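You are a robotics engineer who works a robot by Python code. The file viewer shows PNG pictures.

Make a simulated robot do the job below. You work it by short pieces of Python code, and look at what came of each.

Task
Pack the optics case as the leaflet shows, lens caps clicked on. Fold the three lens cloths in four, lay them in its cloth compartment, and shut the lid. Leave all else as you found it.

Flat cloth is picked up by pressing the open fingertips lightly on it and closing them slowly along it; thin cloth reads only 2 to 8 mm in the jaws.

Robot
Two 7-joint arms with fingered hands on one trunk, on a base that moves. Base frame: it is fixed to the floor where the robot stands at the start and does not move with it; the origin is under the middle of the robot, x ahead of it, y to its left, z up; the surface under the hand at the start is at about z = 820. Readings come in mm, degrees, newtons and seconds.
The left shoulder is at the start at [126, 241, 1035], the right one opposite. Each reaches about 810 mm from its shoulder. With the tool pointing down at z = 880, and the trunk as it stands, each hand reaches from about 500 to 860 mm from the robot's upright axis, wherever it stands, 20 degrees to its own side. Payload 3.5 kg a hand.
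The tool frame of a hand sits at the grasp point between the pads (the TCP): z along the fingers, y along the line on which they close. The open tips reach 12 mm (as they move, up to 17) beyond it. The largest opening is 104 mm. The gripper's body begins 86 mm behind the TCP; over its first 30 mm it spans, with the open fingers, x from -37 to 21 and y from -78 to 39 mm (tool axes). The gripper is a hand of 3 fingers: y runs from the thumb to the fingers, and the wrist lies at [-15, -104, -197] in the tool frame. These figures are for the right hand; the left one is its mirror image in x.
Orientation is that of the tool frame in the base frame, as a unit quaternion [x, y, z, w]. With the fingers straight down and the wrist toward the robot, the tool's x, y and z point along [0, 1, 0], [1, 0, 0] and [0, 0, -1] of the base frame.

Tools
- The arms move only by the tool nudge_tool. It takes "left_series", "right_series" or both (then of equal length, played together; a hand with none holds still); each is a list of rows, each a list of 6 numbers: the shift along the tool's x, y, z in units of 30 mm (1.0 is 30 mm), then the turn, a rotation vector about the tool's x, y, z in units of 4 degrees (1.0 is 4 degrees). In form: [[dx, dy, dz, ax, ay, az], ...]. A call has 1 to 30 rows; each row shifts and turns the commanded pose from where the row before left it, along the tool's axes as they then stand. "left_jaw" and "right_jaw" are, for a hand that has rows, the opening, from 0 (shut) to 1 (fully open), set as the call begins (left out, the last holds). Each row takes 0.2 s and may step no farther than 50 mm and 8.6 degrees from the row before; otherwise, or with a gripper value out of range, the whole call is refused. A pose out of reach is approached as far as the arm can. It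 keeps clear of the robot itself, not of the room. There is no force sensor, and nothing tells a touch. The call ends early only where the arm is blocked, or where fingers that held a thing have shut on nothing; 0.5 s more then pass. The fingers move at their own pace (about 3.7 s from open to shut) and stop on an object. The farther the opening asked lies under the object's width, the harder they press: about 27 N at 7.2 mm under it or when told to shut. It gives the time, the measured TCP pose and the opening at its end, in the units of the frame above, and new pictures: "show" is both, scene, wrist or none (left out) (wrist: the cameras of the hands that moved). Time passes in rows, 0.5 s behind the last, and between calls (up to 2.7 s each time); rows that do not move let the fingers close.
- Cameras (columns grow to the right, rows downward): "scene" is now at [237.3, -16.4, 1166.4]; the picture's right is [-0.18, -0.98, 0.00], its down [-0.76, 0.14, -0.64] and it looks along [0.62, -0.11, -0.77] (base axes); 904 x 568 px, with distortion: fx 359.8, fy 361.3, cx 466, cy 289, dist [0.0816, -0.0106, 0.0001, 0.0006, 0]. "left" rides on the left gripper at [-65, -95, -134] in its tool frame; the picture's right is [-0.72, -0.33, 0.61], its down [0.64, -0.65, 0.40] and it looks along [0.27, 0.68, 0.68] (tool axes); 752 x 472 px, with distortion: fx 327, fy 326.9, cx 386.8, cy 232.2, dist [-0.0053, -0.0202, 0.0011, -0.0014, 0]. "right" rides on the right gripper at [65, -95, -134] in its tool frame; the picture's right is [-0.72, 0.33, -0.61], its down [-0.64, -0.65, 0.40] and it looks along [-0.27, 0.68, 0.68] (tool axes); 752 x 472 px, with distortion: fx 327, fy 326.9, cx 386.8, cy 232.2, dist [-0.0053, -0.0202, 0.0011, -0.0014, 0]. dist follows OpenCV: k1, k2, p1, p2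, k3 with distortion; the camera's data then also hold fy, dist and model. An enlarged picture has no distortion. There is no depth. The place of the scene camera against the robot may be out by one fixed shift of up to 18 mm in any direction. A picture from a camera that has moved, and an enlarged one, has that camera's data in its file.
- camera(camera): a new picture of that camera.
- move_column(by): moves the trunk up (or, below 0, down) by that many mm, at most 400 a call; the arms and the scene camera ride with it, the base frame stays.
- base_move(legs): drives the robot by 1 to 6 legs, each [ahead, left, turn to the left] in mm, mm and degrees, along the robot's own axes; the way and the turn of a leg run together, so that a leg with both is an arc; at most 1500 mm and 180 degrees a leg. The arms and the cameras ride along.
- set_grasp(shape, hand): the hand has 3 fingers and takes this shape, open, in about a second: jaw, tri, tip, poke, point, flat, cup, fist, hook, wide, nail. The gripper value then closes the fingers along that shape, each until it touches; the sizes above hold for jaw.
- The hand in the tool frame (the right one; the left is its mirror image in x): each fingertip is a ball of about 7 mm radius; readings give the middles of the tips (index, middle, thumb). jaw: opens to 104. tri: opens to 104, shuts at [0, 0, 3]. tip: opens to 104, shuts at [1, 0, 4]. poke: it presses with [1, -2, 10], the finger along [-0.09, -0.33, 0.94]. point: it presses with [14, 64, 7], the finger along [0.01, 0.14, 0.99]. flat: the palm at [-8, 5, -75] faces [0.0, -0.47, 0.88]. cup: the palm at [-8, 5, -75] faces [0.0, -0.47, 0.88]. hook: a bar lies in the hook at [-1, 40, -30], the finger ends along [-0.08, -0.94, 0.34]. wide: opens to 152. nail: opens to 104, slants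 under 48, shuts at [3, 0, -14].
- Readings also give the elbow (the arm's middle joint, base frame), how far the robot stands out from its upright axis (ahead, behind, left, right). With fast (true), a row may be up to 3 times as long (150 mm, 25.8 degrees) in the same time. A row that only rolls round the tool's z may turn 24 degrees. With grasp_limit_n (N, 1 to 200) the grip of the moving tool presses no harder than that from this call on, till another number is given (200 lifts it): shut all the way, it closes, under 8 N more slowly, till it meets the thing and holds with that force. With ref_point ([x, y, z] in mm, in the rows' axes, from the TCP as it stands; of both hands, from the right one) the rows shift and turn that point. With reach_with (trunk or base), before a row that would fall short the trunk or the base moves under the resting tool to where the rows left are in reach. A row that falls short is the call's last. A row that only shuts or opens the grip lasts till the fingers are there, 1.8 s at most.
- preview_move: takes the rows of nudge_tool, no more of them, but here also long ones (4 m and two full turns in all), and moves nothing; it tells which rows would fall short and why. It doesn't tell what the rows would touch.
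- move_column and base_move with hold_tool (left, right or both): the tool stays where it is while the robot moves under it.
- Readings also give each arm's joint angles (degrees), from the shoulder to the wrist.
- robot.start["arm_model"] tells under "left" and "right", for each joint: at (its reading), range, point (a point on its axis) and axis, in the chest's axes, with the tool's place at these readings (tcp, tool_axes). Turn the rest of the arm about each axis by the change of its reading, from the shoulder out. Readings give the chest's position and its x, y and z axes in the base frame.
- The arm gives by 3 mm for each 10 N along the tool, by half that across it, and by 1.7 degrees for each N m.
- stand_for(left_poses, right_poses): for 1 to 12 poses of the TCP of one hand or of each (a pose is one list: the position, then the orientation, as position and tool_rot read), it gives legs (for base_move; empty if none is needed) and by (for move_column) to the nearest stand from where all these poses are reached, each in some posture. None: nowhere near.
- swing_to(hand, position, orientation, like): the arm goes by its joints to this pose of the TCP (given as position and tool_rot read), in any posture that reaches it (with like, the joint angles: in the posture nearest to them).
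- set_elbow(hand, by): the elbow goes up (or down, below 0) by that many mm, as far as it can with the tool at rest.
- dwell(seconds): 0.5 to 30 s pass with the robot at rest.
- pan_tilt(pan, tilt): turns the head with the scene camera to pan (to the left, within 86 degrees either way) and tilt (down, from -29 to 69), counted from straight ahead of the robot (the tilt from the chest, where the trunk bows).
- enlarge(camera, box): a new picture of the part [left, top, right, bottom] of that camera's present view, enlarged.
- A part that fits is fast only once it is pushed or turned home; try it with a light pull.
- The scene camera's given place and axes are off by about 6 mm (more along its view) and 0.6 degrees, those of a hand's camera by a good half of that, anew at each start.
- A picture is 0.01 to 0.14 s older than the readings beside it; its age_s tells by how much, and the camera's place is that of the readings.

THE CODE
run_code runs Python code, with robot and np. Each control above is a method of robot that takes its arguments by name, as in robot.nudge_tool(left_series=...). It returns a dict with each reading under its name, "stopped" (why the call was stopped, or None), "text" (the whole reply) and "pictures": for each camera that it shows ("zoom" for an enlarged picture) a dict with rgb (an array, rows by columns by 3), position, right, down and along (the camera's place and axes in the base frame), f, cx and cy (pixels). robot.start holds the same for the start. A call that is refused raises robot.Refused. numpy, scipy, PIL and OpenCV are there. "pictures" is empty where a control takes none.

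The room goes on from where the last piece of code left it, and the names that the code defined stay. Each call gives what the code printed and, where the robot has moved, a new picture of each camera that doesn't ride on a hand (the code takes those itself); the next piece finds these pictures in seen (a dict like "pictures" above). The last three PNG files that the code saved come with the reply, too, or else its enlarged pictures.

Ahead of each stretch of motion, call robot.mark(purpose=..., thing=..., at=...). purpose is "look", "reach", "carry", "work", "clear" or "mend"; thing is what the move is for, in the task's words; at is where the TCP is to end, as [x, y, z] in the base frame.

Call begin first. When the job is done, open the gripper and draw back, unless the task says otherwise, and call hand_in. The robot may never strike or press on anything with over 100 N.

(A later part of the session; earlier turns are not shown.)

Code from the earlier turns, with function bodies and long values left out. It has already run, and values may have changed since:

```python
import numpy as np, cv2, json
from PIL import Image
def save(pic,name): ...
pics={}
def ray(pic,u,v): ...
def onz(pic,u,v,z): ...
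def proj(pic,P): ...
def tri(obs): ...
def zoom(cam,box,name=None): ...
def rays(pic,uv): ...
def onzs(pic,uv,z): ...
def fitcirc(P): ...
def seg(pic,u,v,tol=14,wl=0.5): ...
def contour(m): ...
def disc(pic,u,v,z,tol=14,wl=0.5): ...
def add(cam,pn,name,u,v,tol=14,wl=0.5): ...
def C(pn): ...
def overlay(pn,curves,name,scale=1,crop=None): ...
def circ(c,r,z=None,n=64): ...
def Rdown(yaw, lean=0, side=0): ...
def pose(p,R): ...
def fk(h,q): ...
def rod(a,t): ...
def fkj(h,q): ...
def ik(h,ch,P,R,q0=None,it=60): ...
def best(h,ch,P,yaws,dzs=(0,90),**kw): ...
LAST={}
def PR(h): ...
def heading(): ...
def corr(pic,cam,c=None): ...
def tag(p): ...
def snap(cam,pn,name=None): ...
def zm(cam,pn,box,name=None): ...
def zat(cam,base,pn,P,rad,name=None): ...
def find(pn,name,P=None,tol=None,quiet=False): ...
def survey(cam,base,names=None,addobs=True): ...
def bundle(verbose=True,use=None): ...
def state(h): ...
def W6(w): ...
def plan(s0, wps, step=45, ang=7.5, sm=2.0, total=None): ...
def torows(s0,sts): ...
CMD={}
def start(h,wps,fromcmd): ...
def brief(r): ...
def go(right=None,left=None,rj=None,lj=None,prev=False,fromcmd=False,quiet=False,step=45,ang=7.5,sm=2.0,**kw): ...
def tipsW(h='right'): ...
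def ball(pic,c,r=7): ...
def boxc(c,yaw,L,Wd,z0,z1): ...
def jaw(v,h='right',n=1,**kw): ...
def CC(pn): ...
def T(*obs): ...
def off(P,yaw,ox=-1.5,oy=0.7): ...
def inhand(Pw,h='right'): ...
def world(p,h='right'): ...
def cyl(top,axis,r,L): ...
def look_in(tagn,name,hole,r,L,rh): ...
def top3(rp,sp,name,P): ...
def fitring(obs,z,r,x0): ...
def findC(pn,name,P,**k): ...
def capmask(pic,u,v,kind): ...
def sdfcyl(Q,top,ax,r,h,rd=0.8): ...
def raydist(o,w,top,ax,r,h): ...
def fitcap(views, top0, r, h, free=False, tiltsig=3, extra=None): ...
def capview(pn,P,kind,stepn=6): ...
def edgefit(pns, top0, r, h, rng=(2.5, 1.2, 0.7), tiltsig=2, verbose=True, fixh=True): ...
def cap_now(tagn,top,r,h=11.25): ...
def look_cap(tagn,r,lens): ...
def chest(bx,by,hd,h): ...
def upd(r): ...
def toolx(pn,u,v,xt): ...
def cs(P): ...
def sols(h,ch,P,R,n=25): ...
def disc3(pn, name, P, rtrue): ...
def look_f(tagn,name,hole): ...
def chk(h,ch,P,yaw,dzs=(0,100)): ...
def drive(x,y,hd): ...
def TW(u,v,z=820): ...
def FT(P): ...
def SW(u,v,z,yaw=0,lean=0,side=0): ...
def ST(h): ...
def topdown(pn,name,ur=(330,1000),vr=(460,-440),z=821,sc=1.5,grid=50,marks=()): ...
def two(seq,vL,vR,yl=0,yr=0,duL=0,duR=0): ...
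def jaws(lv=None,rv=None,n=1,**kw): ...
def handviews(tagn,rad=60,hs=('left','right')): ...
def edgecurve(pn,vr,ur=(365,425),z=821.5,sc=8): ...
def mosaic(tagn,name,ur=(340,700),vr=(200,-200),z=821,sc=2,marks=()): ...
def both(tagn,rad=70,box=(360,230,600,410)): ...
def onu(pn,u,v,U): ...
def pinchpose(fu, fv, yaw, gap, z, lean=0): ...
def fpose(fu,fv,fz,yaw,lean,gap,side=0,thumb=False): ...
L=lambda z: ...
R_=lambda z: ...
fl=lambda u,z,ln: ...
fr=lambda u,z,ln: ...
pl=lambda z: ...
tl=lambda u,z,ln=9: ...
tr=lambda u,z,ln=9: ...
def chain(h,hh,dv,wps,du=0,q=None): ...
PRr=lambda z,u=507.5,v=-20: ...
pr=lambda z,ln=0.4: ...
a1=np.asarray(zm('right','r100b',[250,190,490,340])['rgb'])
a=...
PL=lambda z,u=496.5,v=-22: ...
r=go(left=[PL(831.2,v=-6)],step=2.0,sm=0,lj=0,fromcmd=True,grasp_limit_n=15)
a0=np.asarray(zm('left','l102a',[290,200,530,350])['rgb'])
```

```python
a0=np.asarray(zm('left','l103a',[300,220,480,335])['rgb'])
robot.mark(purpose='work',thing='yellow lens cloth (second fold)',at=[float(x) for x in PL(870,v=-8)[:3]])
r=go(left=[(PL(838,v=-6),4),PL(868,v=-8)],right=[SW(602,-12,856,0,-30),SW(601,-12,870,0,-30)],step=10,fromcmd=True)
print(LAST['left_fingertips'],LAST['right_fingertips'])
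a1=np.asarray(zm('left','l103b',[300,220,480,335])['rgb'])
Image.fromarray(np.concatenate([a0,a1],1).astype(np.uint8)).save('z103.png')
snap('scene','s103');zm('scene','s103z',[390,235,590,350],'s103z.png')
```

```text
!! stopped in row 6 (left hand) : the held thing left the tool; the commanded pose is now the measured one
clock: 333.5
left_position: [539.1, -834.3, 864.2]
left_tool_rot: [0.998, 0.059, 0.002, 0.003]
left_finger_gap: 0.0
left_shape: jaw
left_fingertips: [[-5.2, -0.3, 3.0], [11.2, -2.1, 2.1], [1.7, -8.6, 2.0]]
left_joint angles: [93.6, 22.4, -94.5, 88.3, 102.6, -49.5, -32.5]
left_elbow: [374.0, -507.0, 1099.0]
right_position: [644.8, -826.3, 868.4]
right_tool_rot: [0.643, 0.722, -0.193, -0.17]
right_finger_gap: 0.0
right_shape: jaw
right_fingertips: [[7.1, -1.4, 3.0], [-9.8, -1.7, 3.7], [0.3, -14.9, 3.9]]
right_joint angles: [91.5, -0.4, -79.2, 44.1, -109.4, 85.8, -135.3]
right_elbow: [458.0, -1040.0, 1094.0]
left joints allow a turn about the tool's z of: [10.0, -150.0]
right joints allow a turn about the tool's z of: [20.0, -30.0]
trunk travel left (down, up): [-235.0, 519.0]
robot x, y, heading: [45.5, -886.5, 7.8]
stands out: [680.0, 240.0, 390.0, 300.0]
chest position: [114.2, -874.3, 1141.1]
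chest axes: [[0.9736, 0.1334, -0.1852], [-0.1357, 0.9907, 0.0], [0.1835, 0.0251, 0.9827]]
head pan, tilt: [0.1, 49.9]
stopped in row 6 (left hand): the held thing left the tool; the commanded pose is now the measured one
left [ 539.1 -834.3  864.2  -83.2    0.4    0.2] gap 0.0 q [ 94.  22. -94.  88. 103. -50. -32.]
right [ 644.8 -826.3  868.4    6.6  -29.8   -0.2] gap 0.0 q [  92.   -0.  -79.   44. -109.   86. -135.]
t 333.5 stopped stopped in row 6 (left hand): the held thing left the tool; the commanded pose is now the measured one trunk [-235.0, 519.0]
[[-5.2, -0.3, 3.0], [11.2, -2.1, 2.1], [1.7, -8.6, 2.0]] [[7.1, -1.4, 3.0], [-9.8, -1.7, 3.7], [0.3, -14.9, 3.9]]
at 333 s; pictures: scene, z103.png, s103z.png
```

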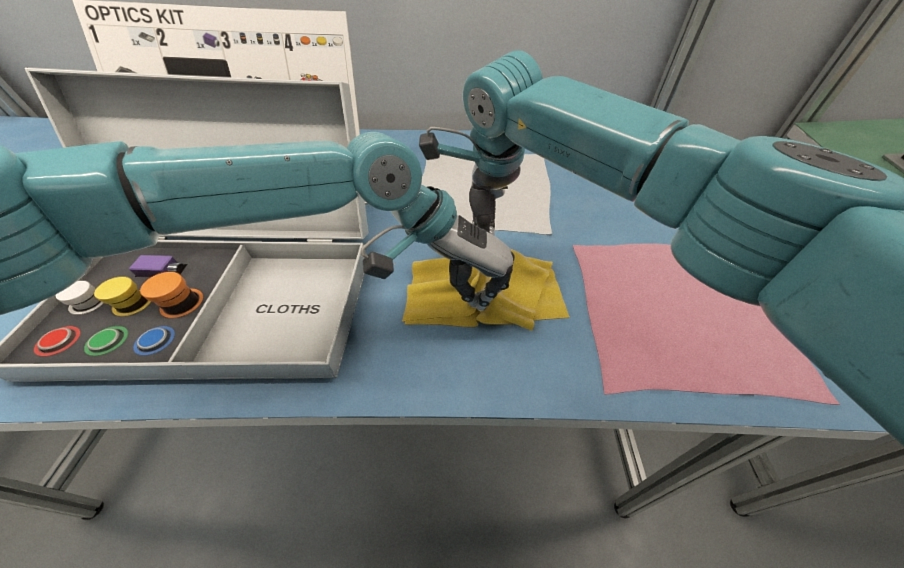

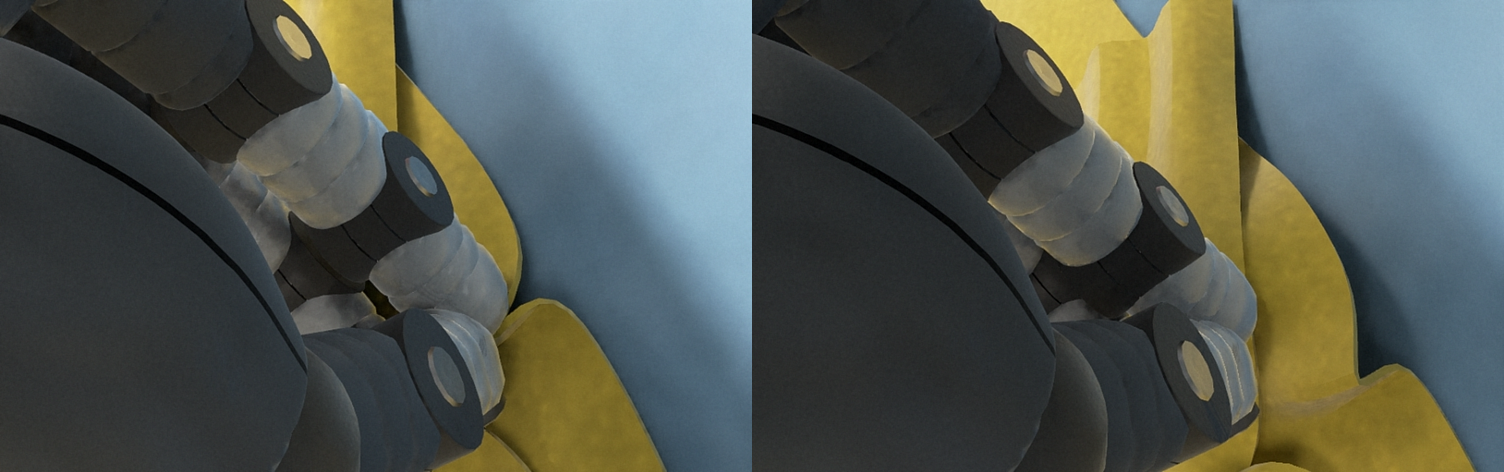

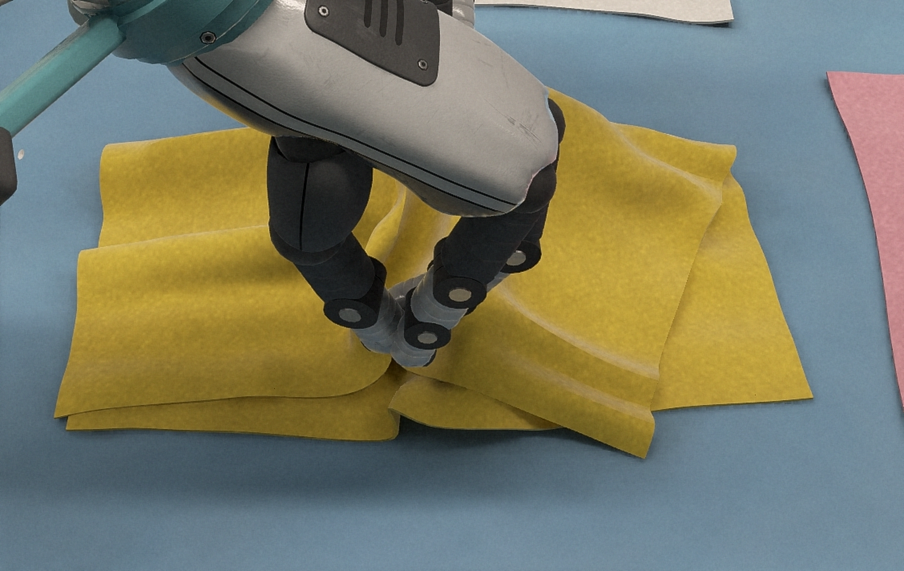

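```python
CMD.clear()
zm('scene','s104z',[440,285,530,342],'s104z.png')
snap('left','l104');snap('right','r104')
zm('left','l104z',[300,160,600,350],'l104z.png')
Image.fromarray(np.concatenate([np.asarray(pics['l104']['rgb']),np.asarray(pics['r104']['rgb'])],1).astype(np.uint8)).save('f104.png')
```

```text
at 333 s; pictures: s104z.png, l104z.png, f104.png
```

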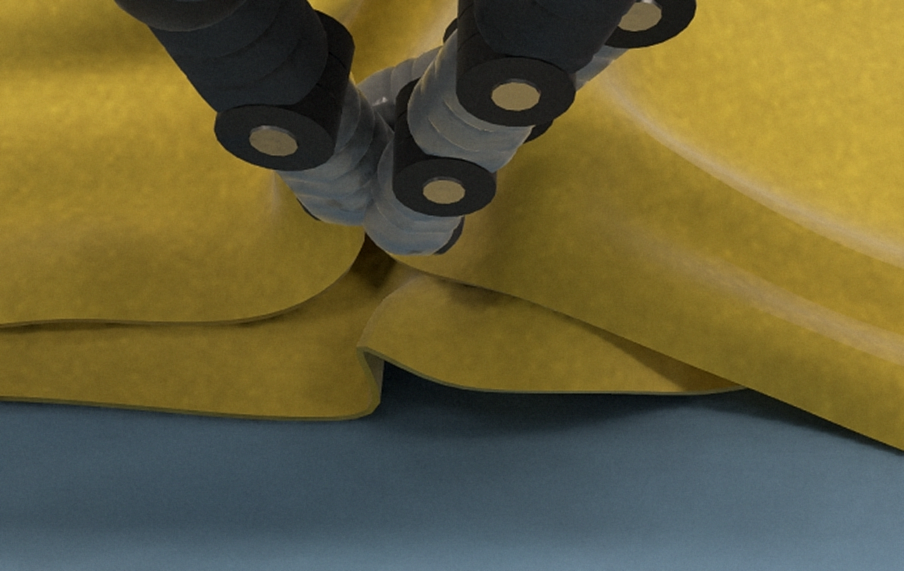

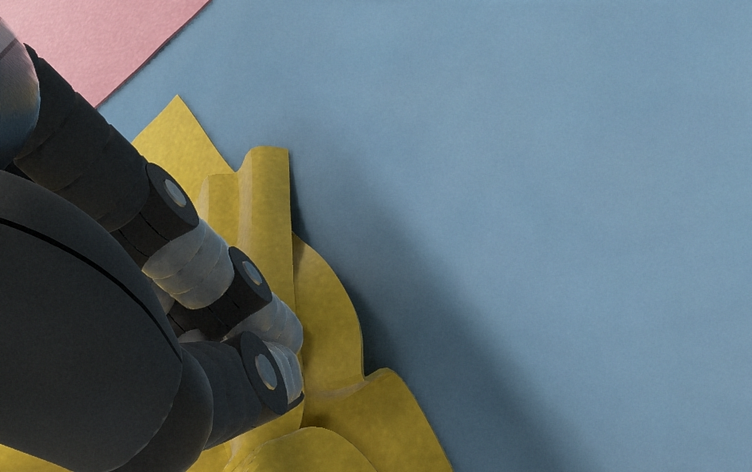

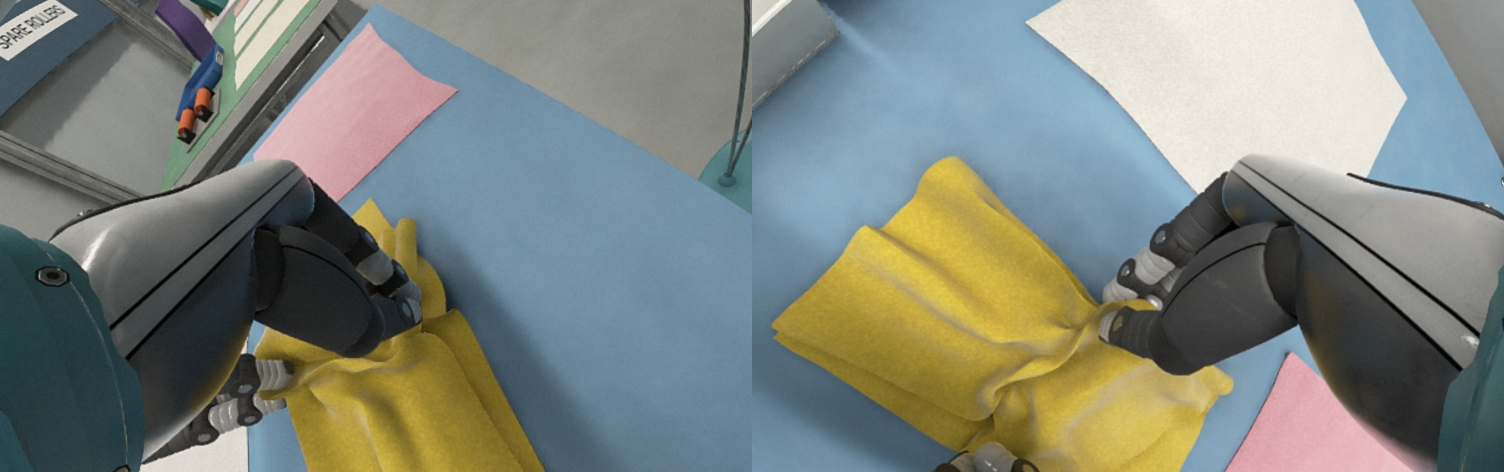

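```python
for nm,obs in dict(apex=[('s104z',360,348),('l104z',364,377)],topc=[('s103z',646,459),('l104z',288,148)],botc=[('s103z',813,398),('l104z',177,95)],foot=[('s104z',368,416),('l104z',388,369)]).items():
    x=T(*obs);print(nm,(FT(x[0]).round(1),x[1:]))
topdown('s103z','t103.png',ur=(450,650),vr=(150,-190),z=824,sc=3,grid=20)
mosaic('104','m104.png',ur=(440,640),vr=(140,-180),z=826,sc=2.4,marks=[FT(t)[:2] for t in tipsW('left')])
print(ST('left'),ST('right'))
```

```text
apex (array([488.9,  -2.1, 828.1]), ([1.0, 1.0],))
topc (array([477.1, -85.6, 818. ]), ([1.1, 1.1],))
botc (array([ 502.1, -143.7,  818.4]), ([1.4, 1.4],))
foot (array([484.6,  -4.1, 818.4]), ([2.2, 2.2],))
[496.3  -7.8 864.2 -90.2   0.4   0.2] [602.2 -12.8 868.4  -0.4 -29.8  -0.2]
at 333 s; pictures: t103.png, m104.png
```

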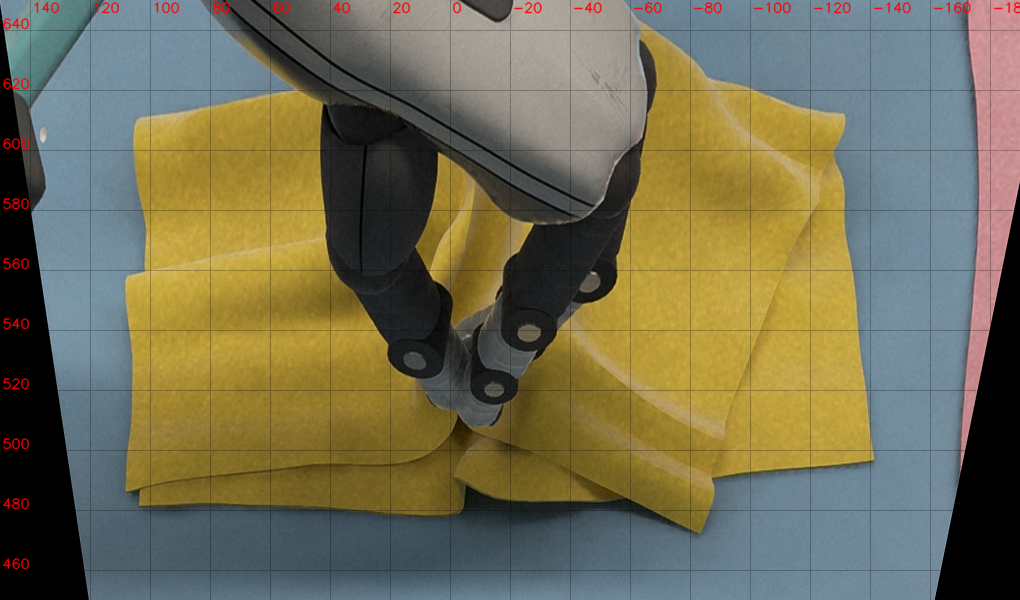

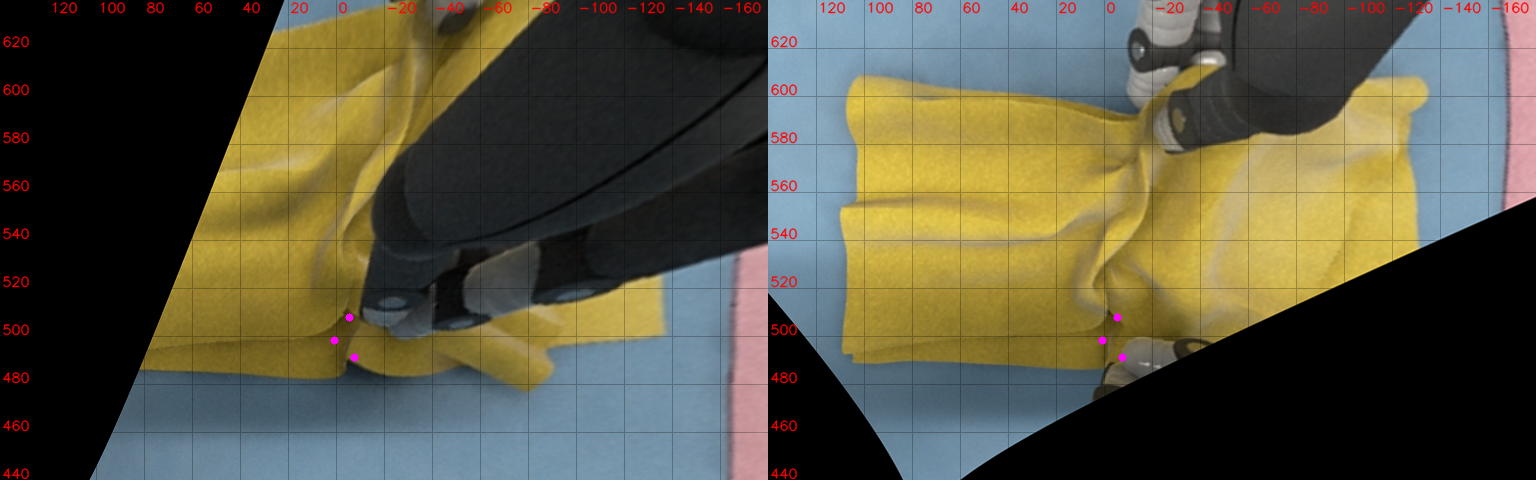

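```python
robot.mark(purpose='mend',thing='yellow lens cloth (raise its middle)',at=[float(x) for x in TW(596,-12,935)])
a=dict(left=[SW(480,-8,866,-90,0,5),SW(470,-8,866,-90,0,10)],right=[SW(600,-12,900,0,-30),SW(596,-12,935,0,-30)])
r=go(**a,prev=True,step=14)
if 'every row' in r['text']:
    r=go(**a,step=14,lj=50/104)
    snap('scene','s105');zm('scene','s105z',[390,215,590,350],'s105z.png')
    snap('left','l105');snap('right','r105')
    a0=np.asarray(zm('left','l105z',[280,160,580,400])['rgb']);a1=np.asarray(zm('right','r105z',[100,200,520,472])['rgb'])
    Image.fromarray(a0.astype(np.uint8)).save('l105z.png');Image.fromarray(a1.astype(np.uint8)).save('r105z.png')
```

```text
7 rows: every row is in reach
left fingertips at the last pose, as now bent (base frame): [[509.0, -838.0, 862.0], [524.0, -834.0, 866.0], [513.0, -830.0, 864.0]]
right fingertips at the last pose, as now bent (base frame): [[635.0, -820.0, 933.0], [636.0, -837.0, 932.0], [624.0, -828.0, 940.0]]
left [ 512.9 -838.   866.   -83.1   -0.1   10. ] gap 50.0 q [ 97.  26. -99. 105.  83. -42. -15.]
right [ 638.6 -826.3  935.3    7.1  -30.2   -0.2] gap 0.0 q [  98.    1.  -77.   48. -106.   93. -134.]
t 335.4 stopped None trunk [-235.0, 519.0]
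at 335 s; pictures: scene, s105z.png, l105z.png, r105z.png
```

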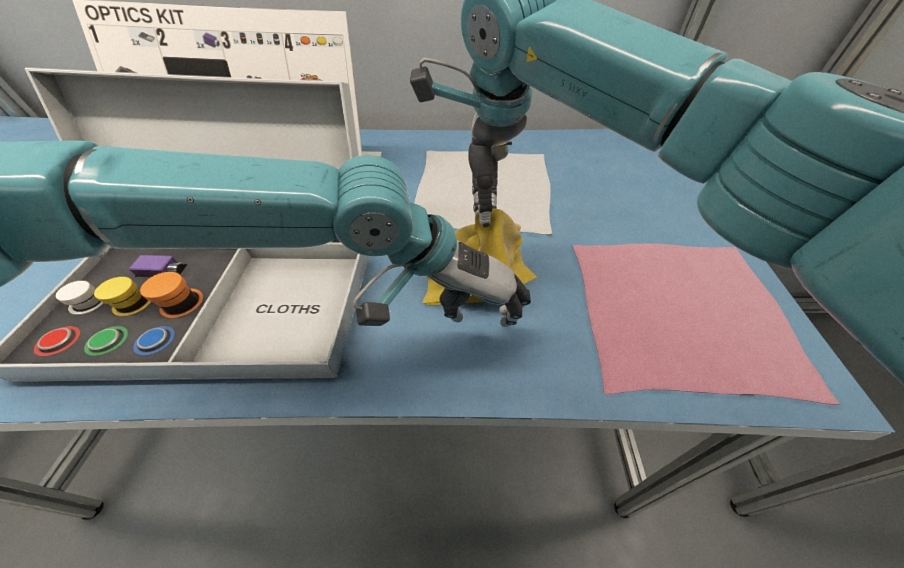

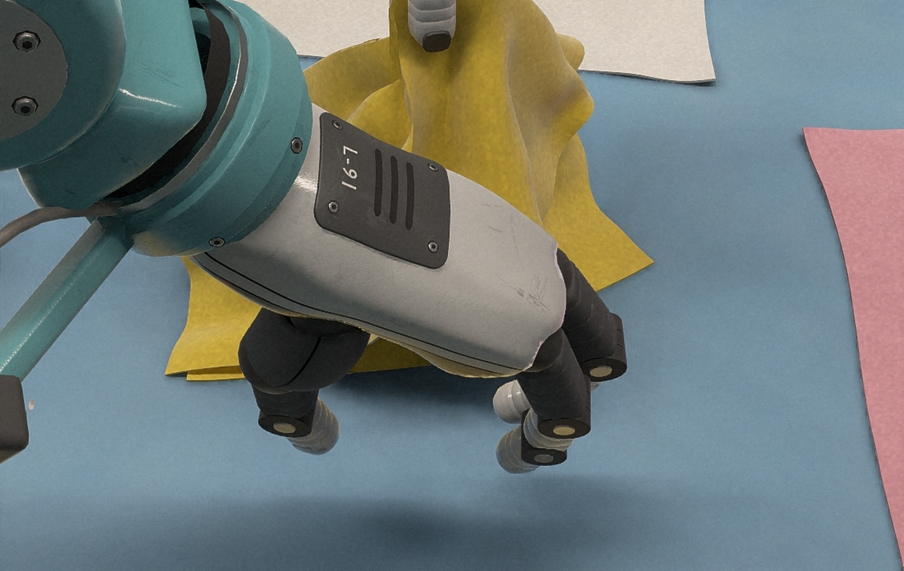

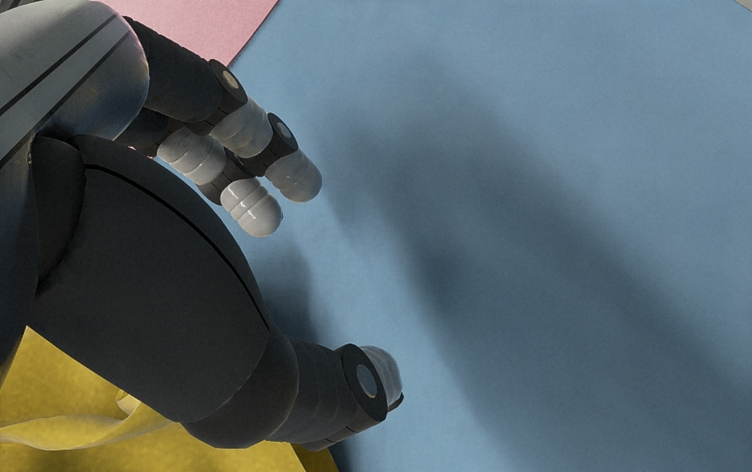

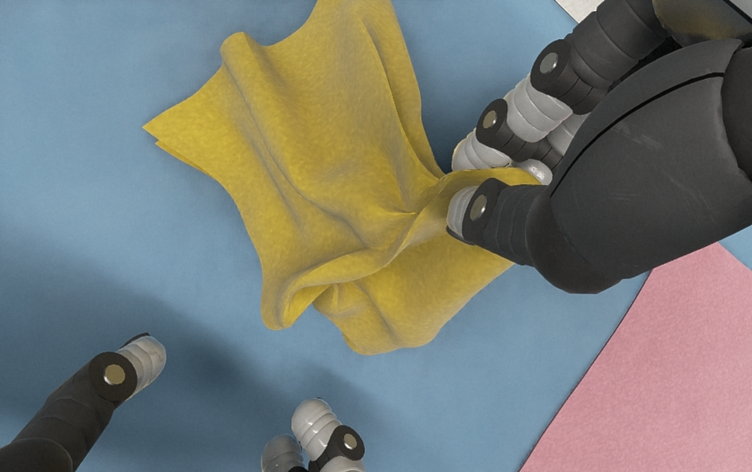

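```python
zm('right','r105y',[220,320,380,420],'r105y.png');zm('left','l105y',[200,310,460,472],'l105y.png')
save(pics['l105'],'l105.png')
```

```text
at 335 s; pictures: r105y.png, l105y.png, l105.png
```

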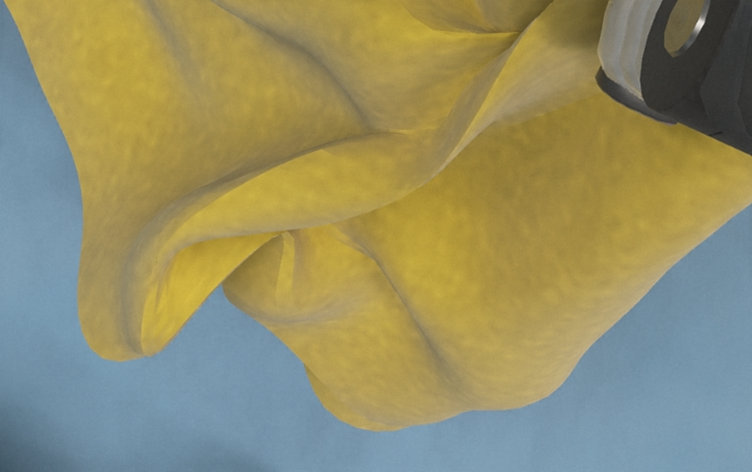

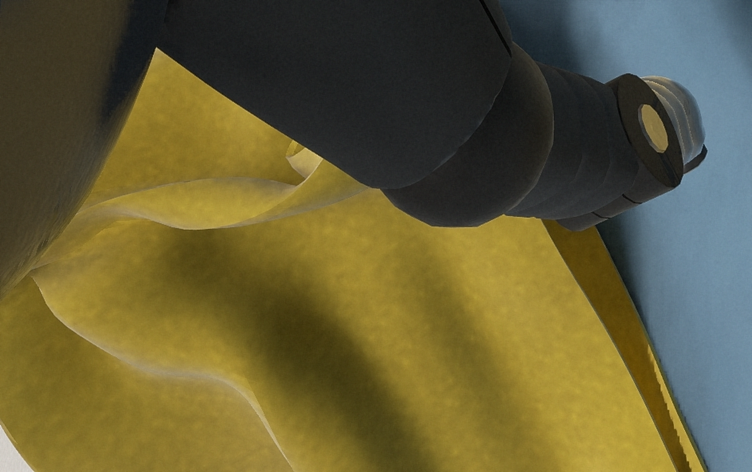

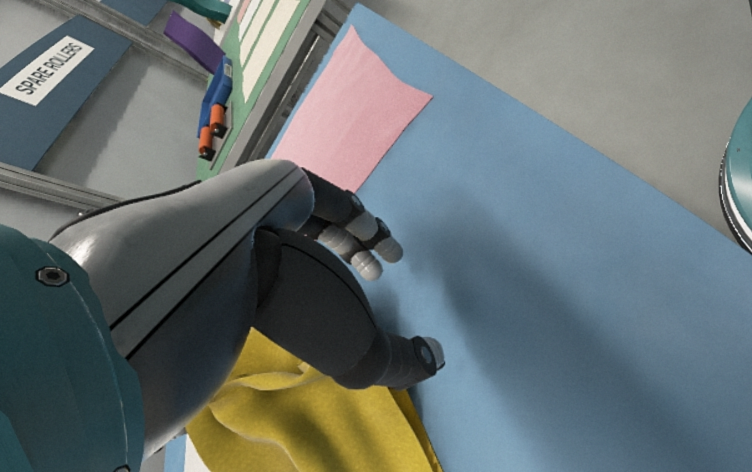

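```python
robot.mark(purpose='look',thing='yellow lens cloth free edge',at=[float(x) for x in TW(475,110,890)])
r=go(left=[SW(475,110,890,-90,0,10)],step=30)
snap('scene','s106');zm('scene','s106z',[400,200,580,325],'s106z.png')
snap('left','l106');zm('left','l106z',[230,150,530,400],'l106z.png')
```

```text
left [ 503.  -719.   890.3  -83.1    0.    10. ] gap 49.8 q [ 99.  47. -98. 112.  97. -45. -35.]
right [ 638.6 -826.4  934.8    7.1  -30.2   -0.2] gap 0.0 q [  98.    1.  -77.   48. -106.   93. -134.]
t 337.2 stopped None trunk [-235.0, 519.0]
at 337 s; pictures: scene, s106z.png, l106z.png
```

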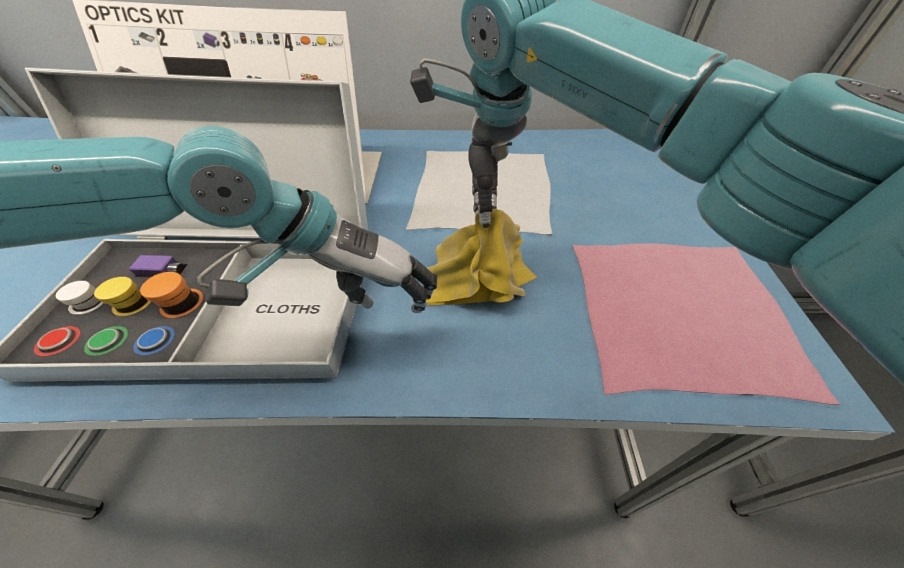

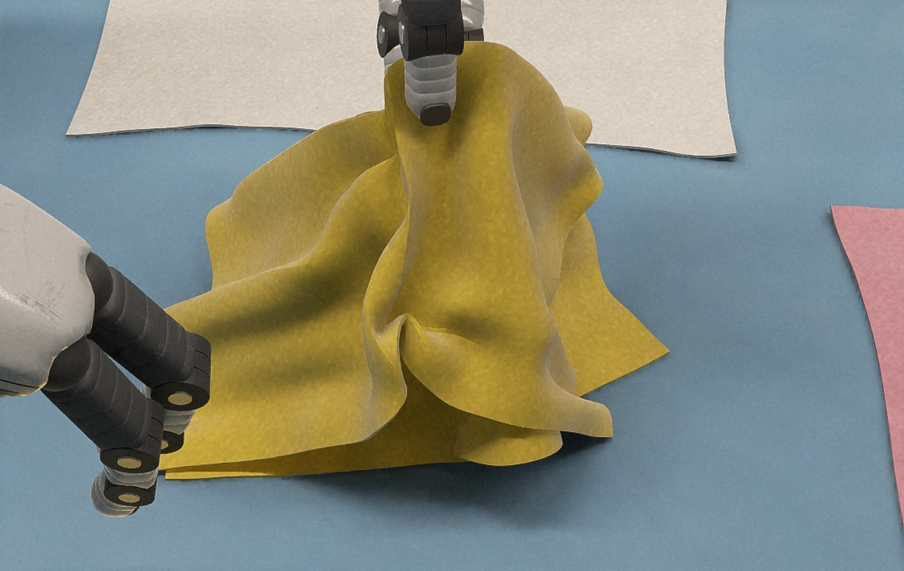

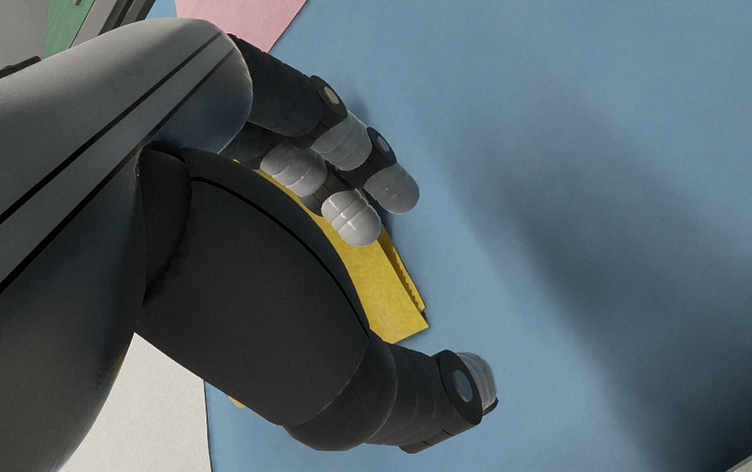

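```python
a=dict(right=[SW(615,-12,900,0,-18),SW(640,-12,846,0,0)])
r=go(**a,prev=True,step=16)
if 'every row' in r['text']:
    robot.mark(purpose='mend',thing='yellow lens cloth (set down)',at=[float(x) for x in TW(640,-12,846)])
    r=go(**a,step=16)
    r=jaws(None,.3)
    a=dict(right=[SW(640,-14,885,0,0),SW(600,-130,900,15,0)],left=[SW(490,115,895,-70,0,5),SW(540,120,900,-30,0,0)])
    r=go(**a,prev=True,step=30)
    if 'every row' in r['text']:
        robot.mark(purpose='reach',thing='yellow lens cloth crease ends',at=[float(x) for x in TW(600,-130,900)])
        r=go(**a,step=30,rj=40/104,lj=40/104)
    snap('scene','s107');zm('scene','s107z',[390,200,590,330],'s107z.png')
    for h in('left','right'): snap(h,h[0]+'107')
    mosaic('107','m107.png',ur=(480,700),vr=(140,-160),z=826,sc=2.5)
```

```text
9 rows: every row is in reach
right fingertips at the last pose, as now bent (base frame): [[681.0, -814.0, 843.0], [682.0, -831.0, 842.0], [668.0, -822.0, 843.0]]
left [ 503.1 -719.4  890.4  -83.1   -0.1    9.9] gap 49.8 q [ 99.  47. -98. 112.  97. -45. -35.]
right [ 682.  -820.6  846.3    7.1    0.2    0.2] gap 0.0 q [  88.   12.  -89.   74. -136.   70. -108.]
t 339.5 stopped None trunk [-235.0, 519.0]
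right gap 29.6 tips [[6.4, 22.8, 4.0], [-11.6, 22.0, 3.7], [0.1, -22.8, 3.5]] [639.7 -11.8 846.3   0.1   0.2   0.2]
t 340.7 None
11 rows: every row is in reach
left fingertips at the last pose, as now bent (base frame): [[594.0, -720.0, 896.0], [601.0, -704.0, 896.0], [537.0, -689.0, 897.0]]
right fingertips at the last pose, as now bent (base frame): [[676.0, -929.0, 896.0], [681.0, -945.0, 896.0], [635.0, -951.0, 897.0]]
left [ 567.1 -701.8  899.6  -22.6   -0.1    0.1] gap 38.6 q [100.  42. -98. 110.  60. -55.  48.]
right [ 657.  -942.7  900.5   21.5    0.1    0.1] gap 38.2 q [  91.   39.  -85.  100. -126.   66. -127.]
t 343.2 stopped None trunk [-235.0, 519.0]
at 343 s; pictures: scene, s107z.png, m107.png
```

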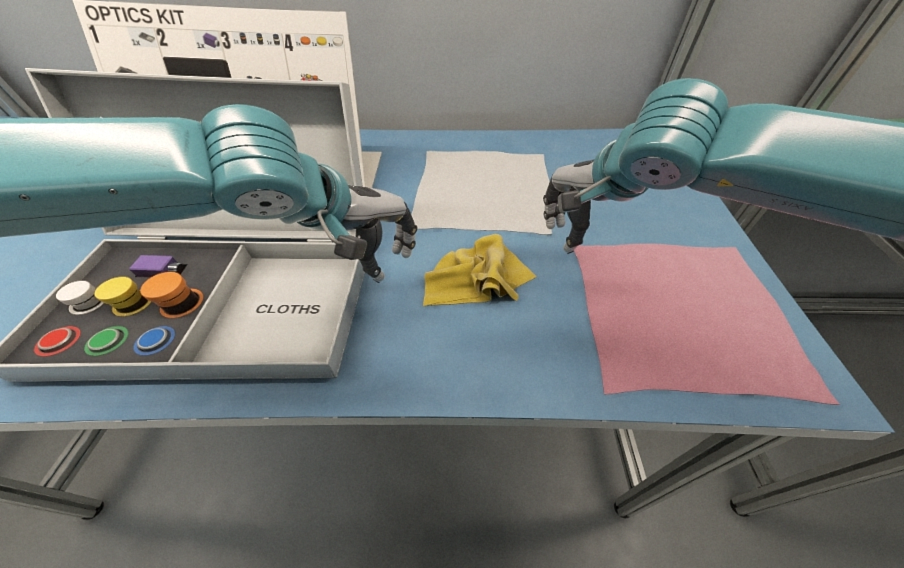

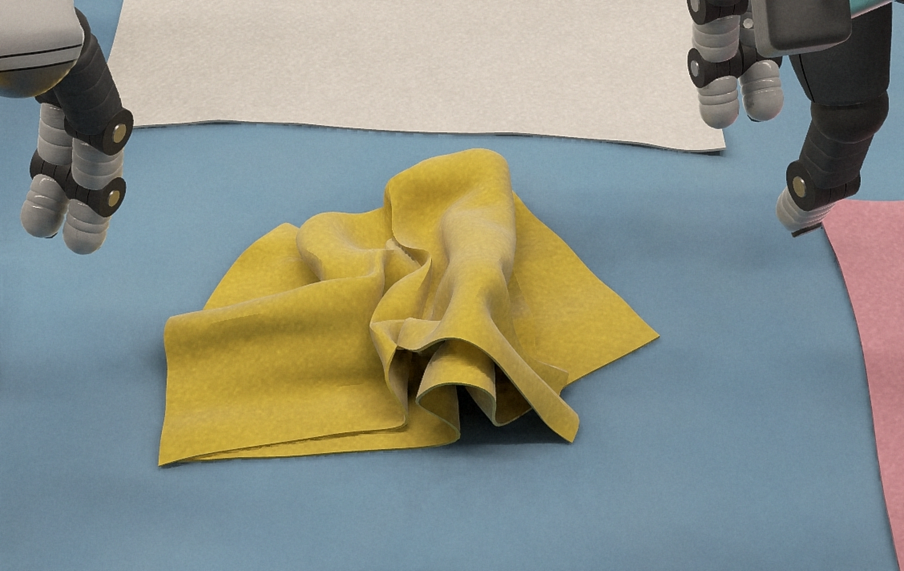

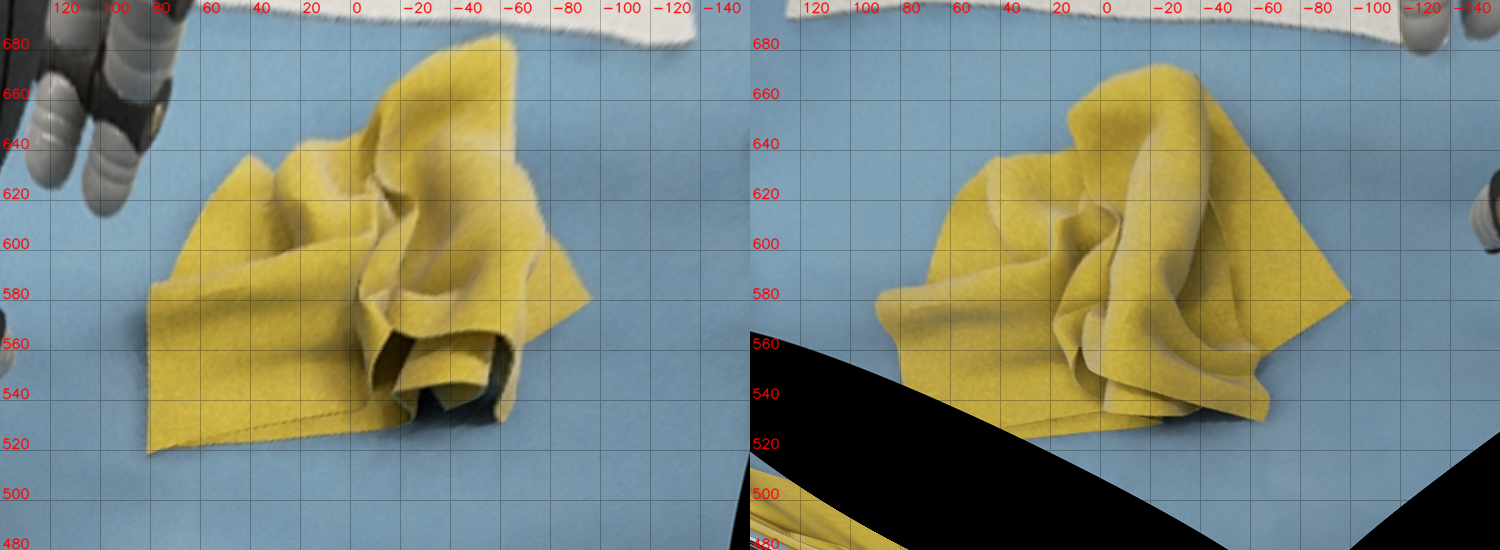

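```python
zat('left','l107','l107z',TW(600,10,830),75,'l107z.png');zat('right','r107','r107z',TW(610,-40,830),75,'r107z.png')
zm('scene','s107y',[420,225,510,282],'s107y.png')
```

```text
at 343 s; pictures: l107z.png, r107z.png, s107y.png
```

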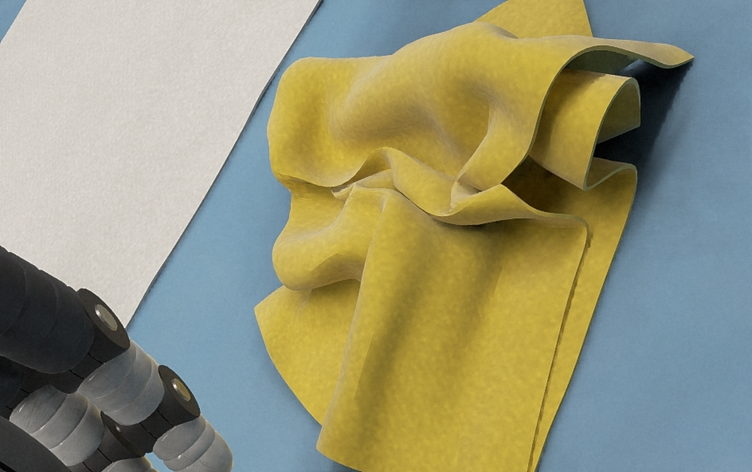

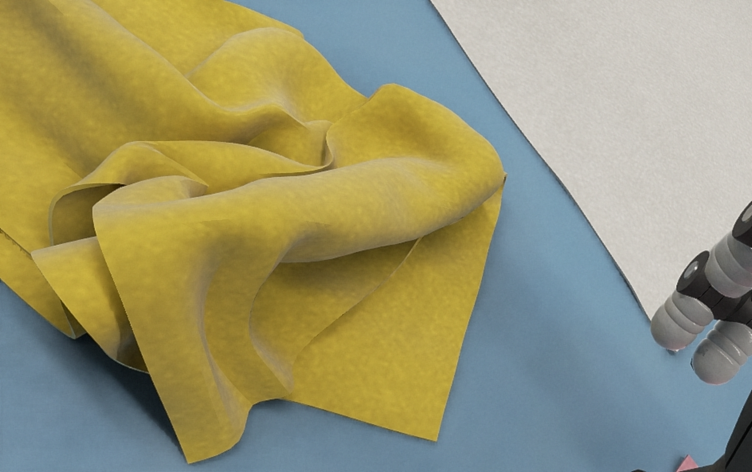

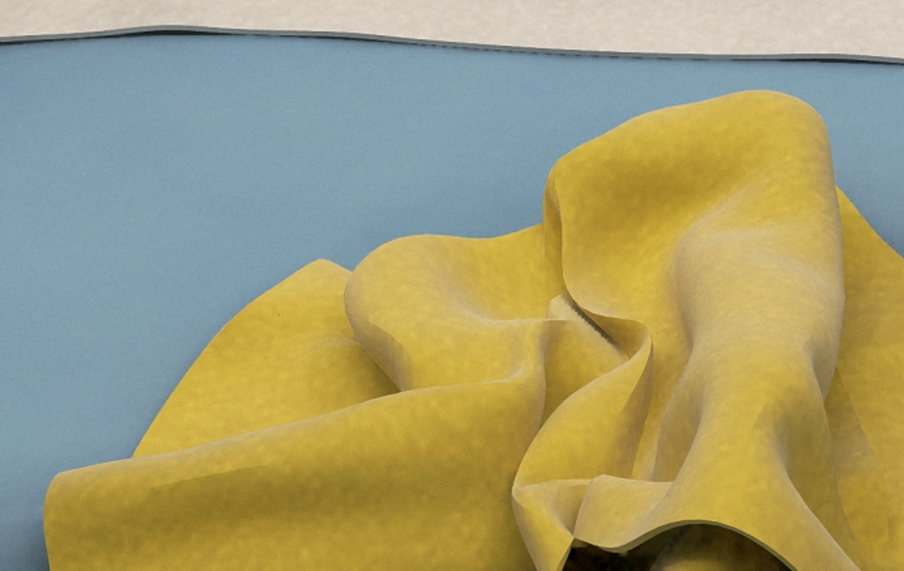

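```python
fl=lambda u,v,z,yw=-30:fpose(u,v,z,yw,-14,70);fr=lambda u,v,z,yw=30:fpose(u,v,z,yw,-14,70)
a=dict(left=[fl(608,55,875),fl(610,45,848),(fl(610,45,836),6),(fl(610,45,828.8),3)],right=[fr(608,-80,875),fr(612,-65,848),(fr(612,-65,836),6),(fr(612,-65,827.8),3)])
r=go(**a,prev=True,step=22,sm=1)
b=dict(left=[fl(600,96,828.8,-20)],right=[fr(585,-140,827.8,15)])
r2=go(left=a['left']+b['left'],right=a['right']+b['right'],prev=True,step=22,sm=1)
if 'every row' in r['text'] and 'every row' in r2['text']:
    robot.mark(purpose='mend',thing='yellow lens cloth (spread)',at=[float(x) for x in fr(585,-140,828)[:3]])
    r=go(**a,step=22,sm=1,lj=70/104,rj=70/104)
    print([FT(t).round(1) for t in tipsW('left')],[FT(t).round(1) for t in tipsW('right')])
    im=both('108',rad=90);Image.fromarray(im).save('b108.png')
```

```text
10 rows: every row is in reach
left fingertips at the last pose, as now bent (base frame): [[629.0, -769.0, 833.0], [636.0, -753.0, 833.0], [583.0, -742.0, 847.0]]
right fingertips at the last pose, as now bent (base frame): [[645.0, -882.0, 831.0], [655.0, -895.0, 831.0], [606.0, -918.0, 846.0]]
14 rows: every row is in reach
left fingertips at the last pose, as now bent (base frame): [[613.0, -722.0, 833.0], [617.0, -705.0, 833.0], [563.0, -704.0, 847.0]]
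right fingertips at the last pose, as now bent (base frame): [[627.0, -955.0, 831.0], [634.0, -971.0, 831.0], [580.0, -980.0, 846.0]]
left [ 608.2 -753.1  843.4  -23.   -13.6    0.1] gap 70.7 q [ 97.  21. -99.  82.  74. -59.  36.]
right [ 628.6 -901.1  843.    37.1  -13.8    0.1] gap 69.7 q [  89.   28.  -88.   85. -112.   66. -149.]
t 345.7 stopped None trunk [-235.0, 519.0]
[array([606.2,  39.2, 829.7]), array([615. ,  53.6, 829.7]), array([538.7,  85.4, 849.7])] [array([608.9, -60.2, 828.5]), array([616.4, -75.1, 829.7]), array([ 540. , -106.2,  850.2])]
at 346 s; pictures: scene, b108.png
```

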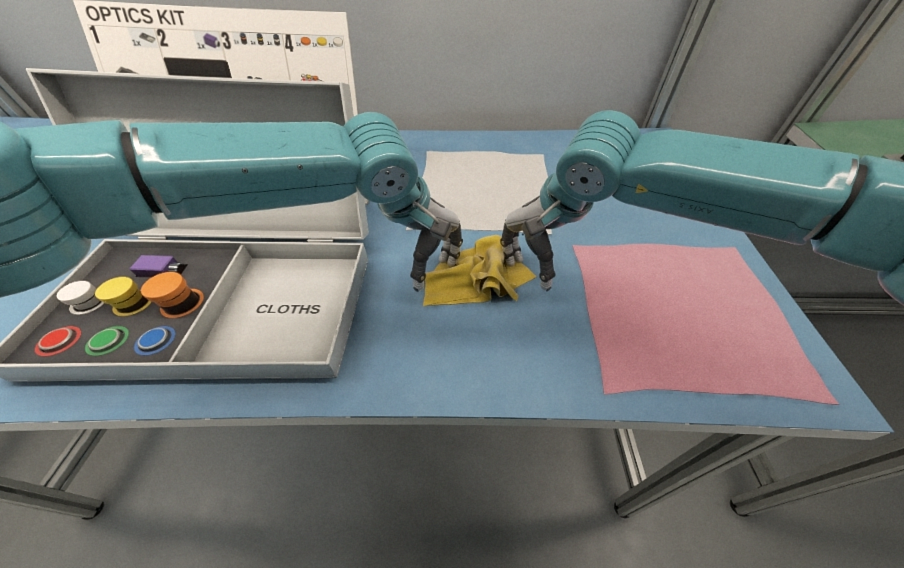

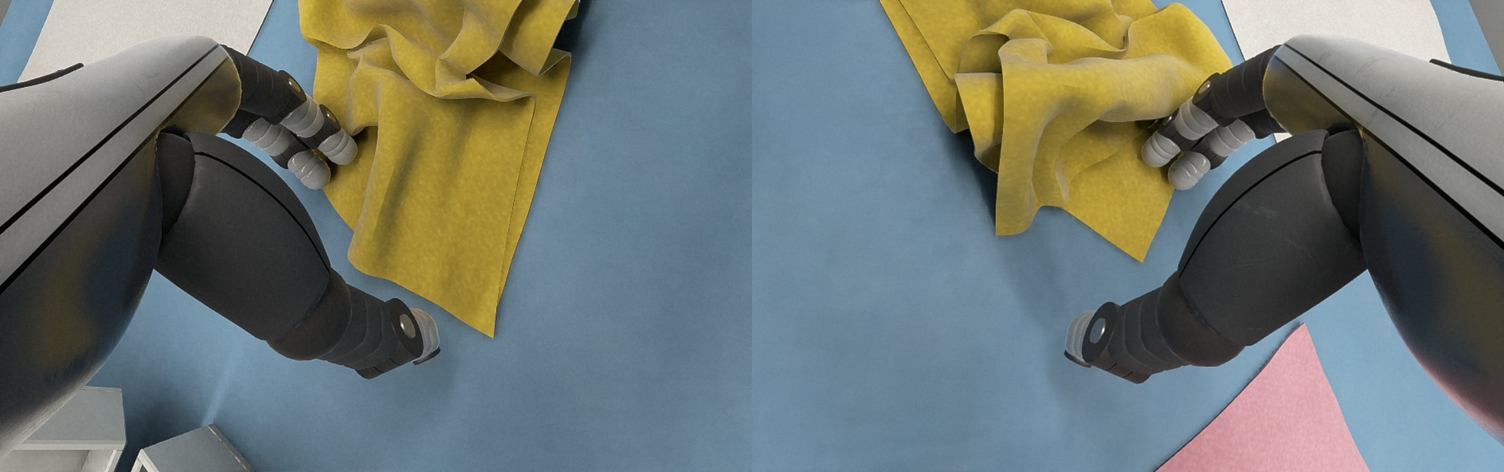

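```python
r=go(left=[fl(600,96,828.8,-15)],right=[fr(580,-138,827.6,10)],step=14,fromcmd=True)
im=both('109',rad=110);Image.fromarray(im).save('b109.png')
snap('scene','s109');zm('scene','s109z',[380,200,600,340],'s109z.png')
```

```text
left [ 589.3 -713.4  843.7   -8.1  -13.7    0.2] gap 71.2 q [  98.   28. -102.   91.   68.  -63.   55.]
right [ 599.2 -964.6  843.4   17.2  -13.9    0.2] gap 71.6 q [  88.   40.  -88.  102. -120.   72. -124.]
t 347.9 stopped None trunk [-235.0, 519.0]
at 348 s; pictures: scene, b109.png, s109z.png
```

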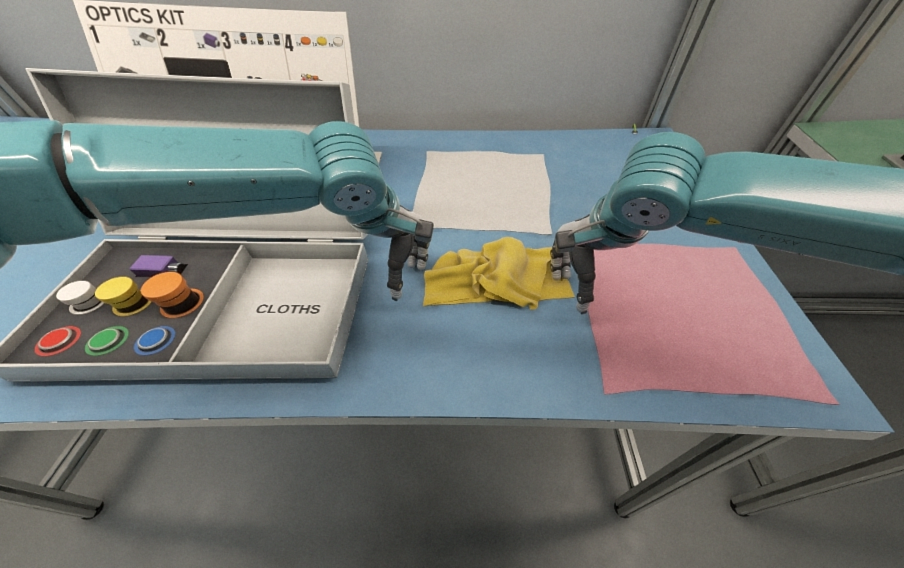

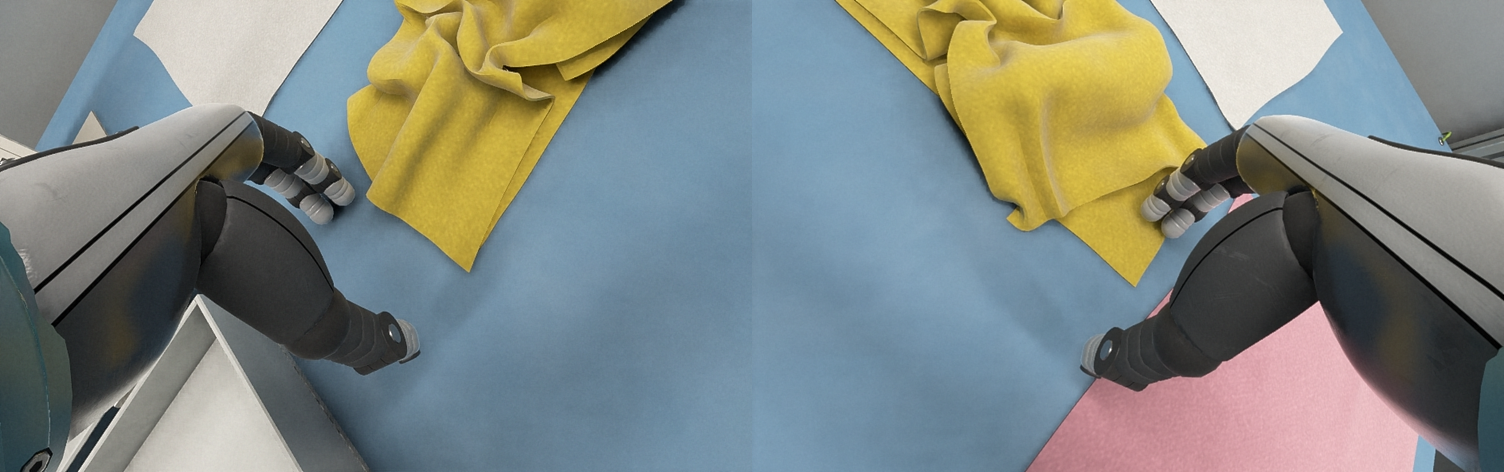

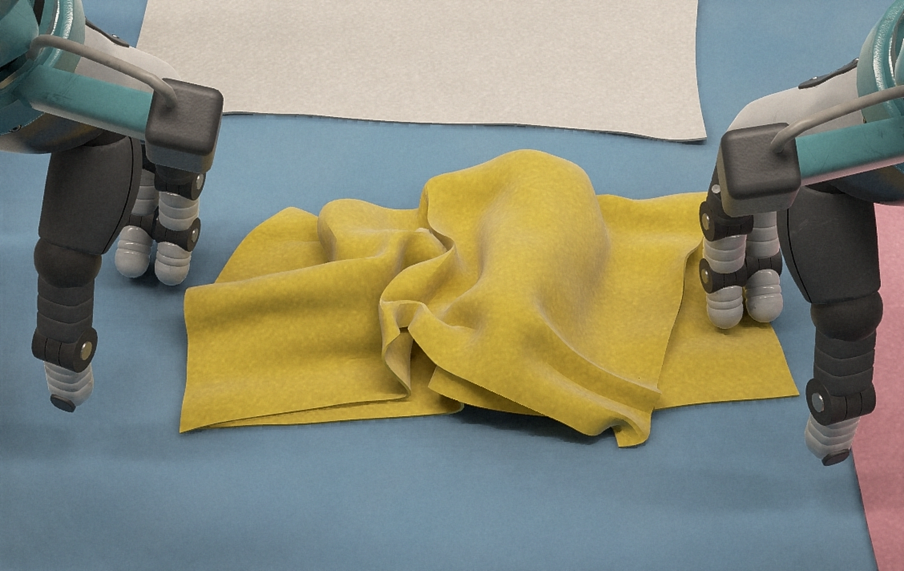

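```python
robot.mark(purpose='reach',thing='yellow lens cloth crease ends',at=[float(x) for x in TW(620,-125,865)])
a=dict(left=[fl(600,96,845,-15),SW(612,68,868,-20,0)],right=[fr(580,-138,845,10),SW(618,-128,865,10,0)])
r=go(**a,step=16,fromcmd=True,lj=42/104,rj=42/104)
for h in('left','right'): snap(h,h[0]+'110')
a0=np.asarray(zat('left','l110','l110z',TW(620,35,826),55)['rgb']);a1=np.asarray(zat('right','r110','r110z',TW(620,-120,826),55)['rgb'])
Image.fromarray(np.concatenate([a0,a1],1).astype(np.uint8)).save('z110.png')
mosaic('110','m110.png',ur=(500,690),vr=(110,-170),z=823,sc=2.7)
snap('scene','s110');zm('scene','s110z',[410,210,590,325],'s110z.png')
```

```text
left [ 644.8 -745.5  868.4  -13.1    0.2    0.1] gap 42.0 q [  99.   24. -101.   88.   58.  -54.   56.]
right [ 673.9 -938.7  865.    17.1   -0.2   -0.1] gap 42.4 q [  88.   36.  -87.   94. -130.   64. -123.]
t 350.1 stopped None trunk [-235.0, 519.0]
at 350 s; pictures: scene, z110.png, m110.png, s110z.png
```

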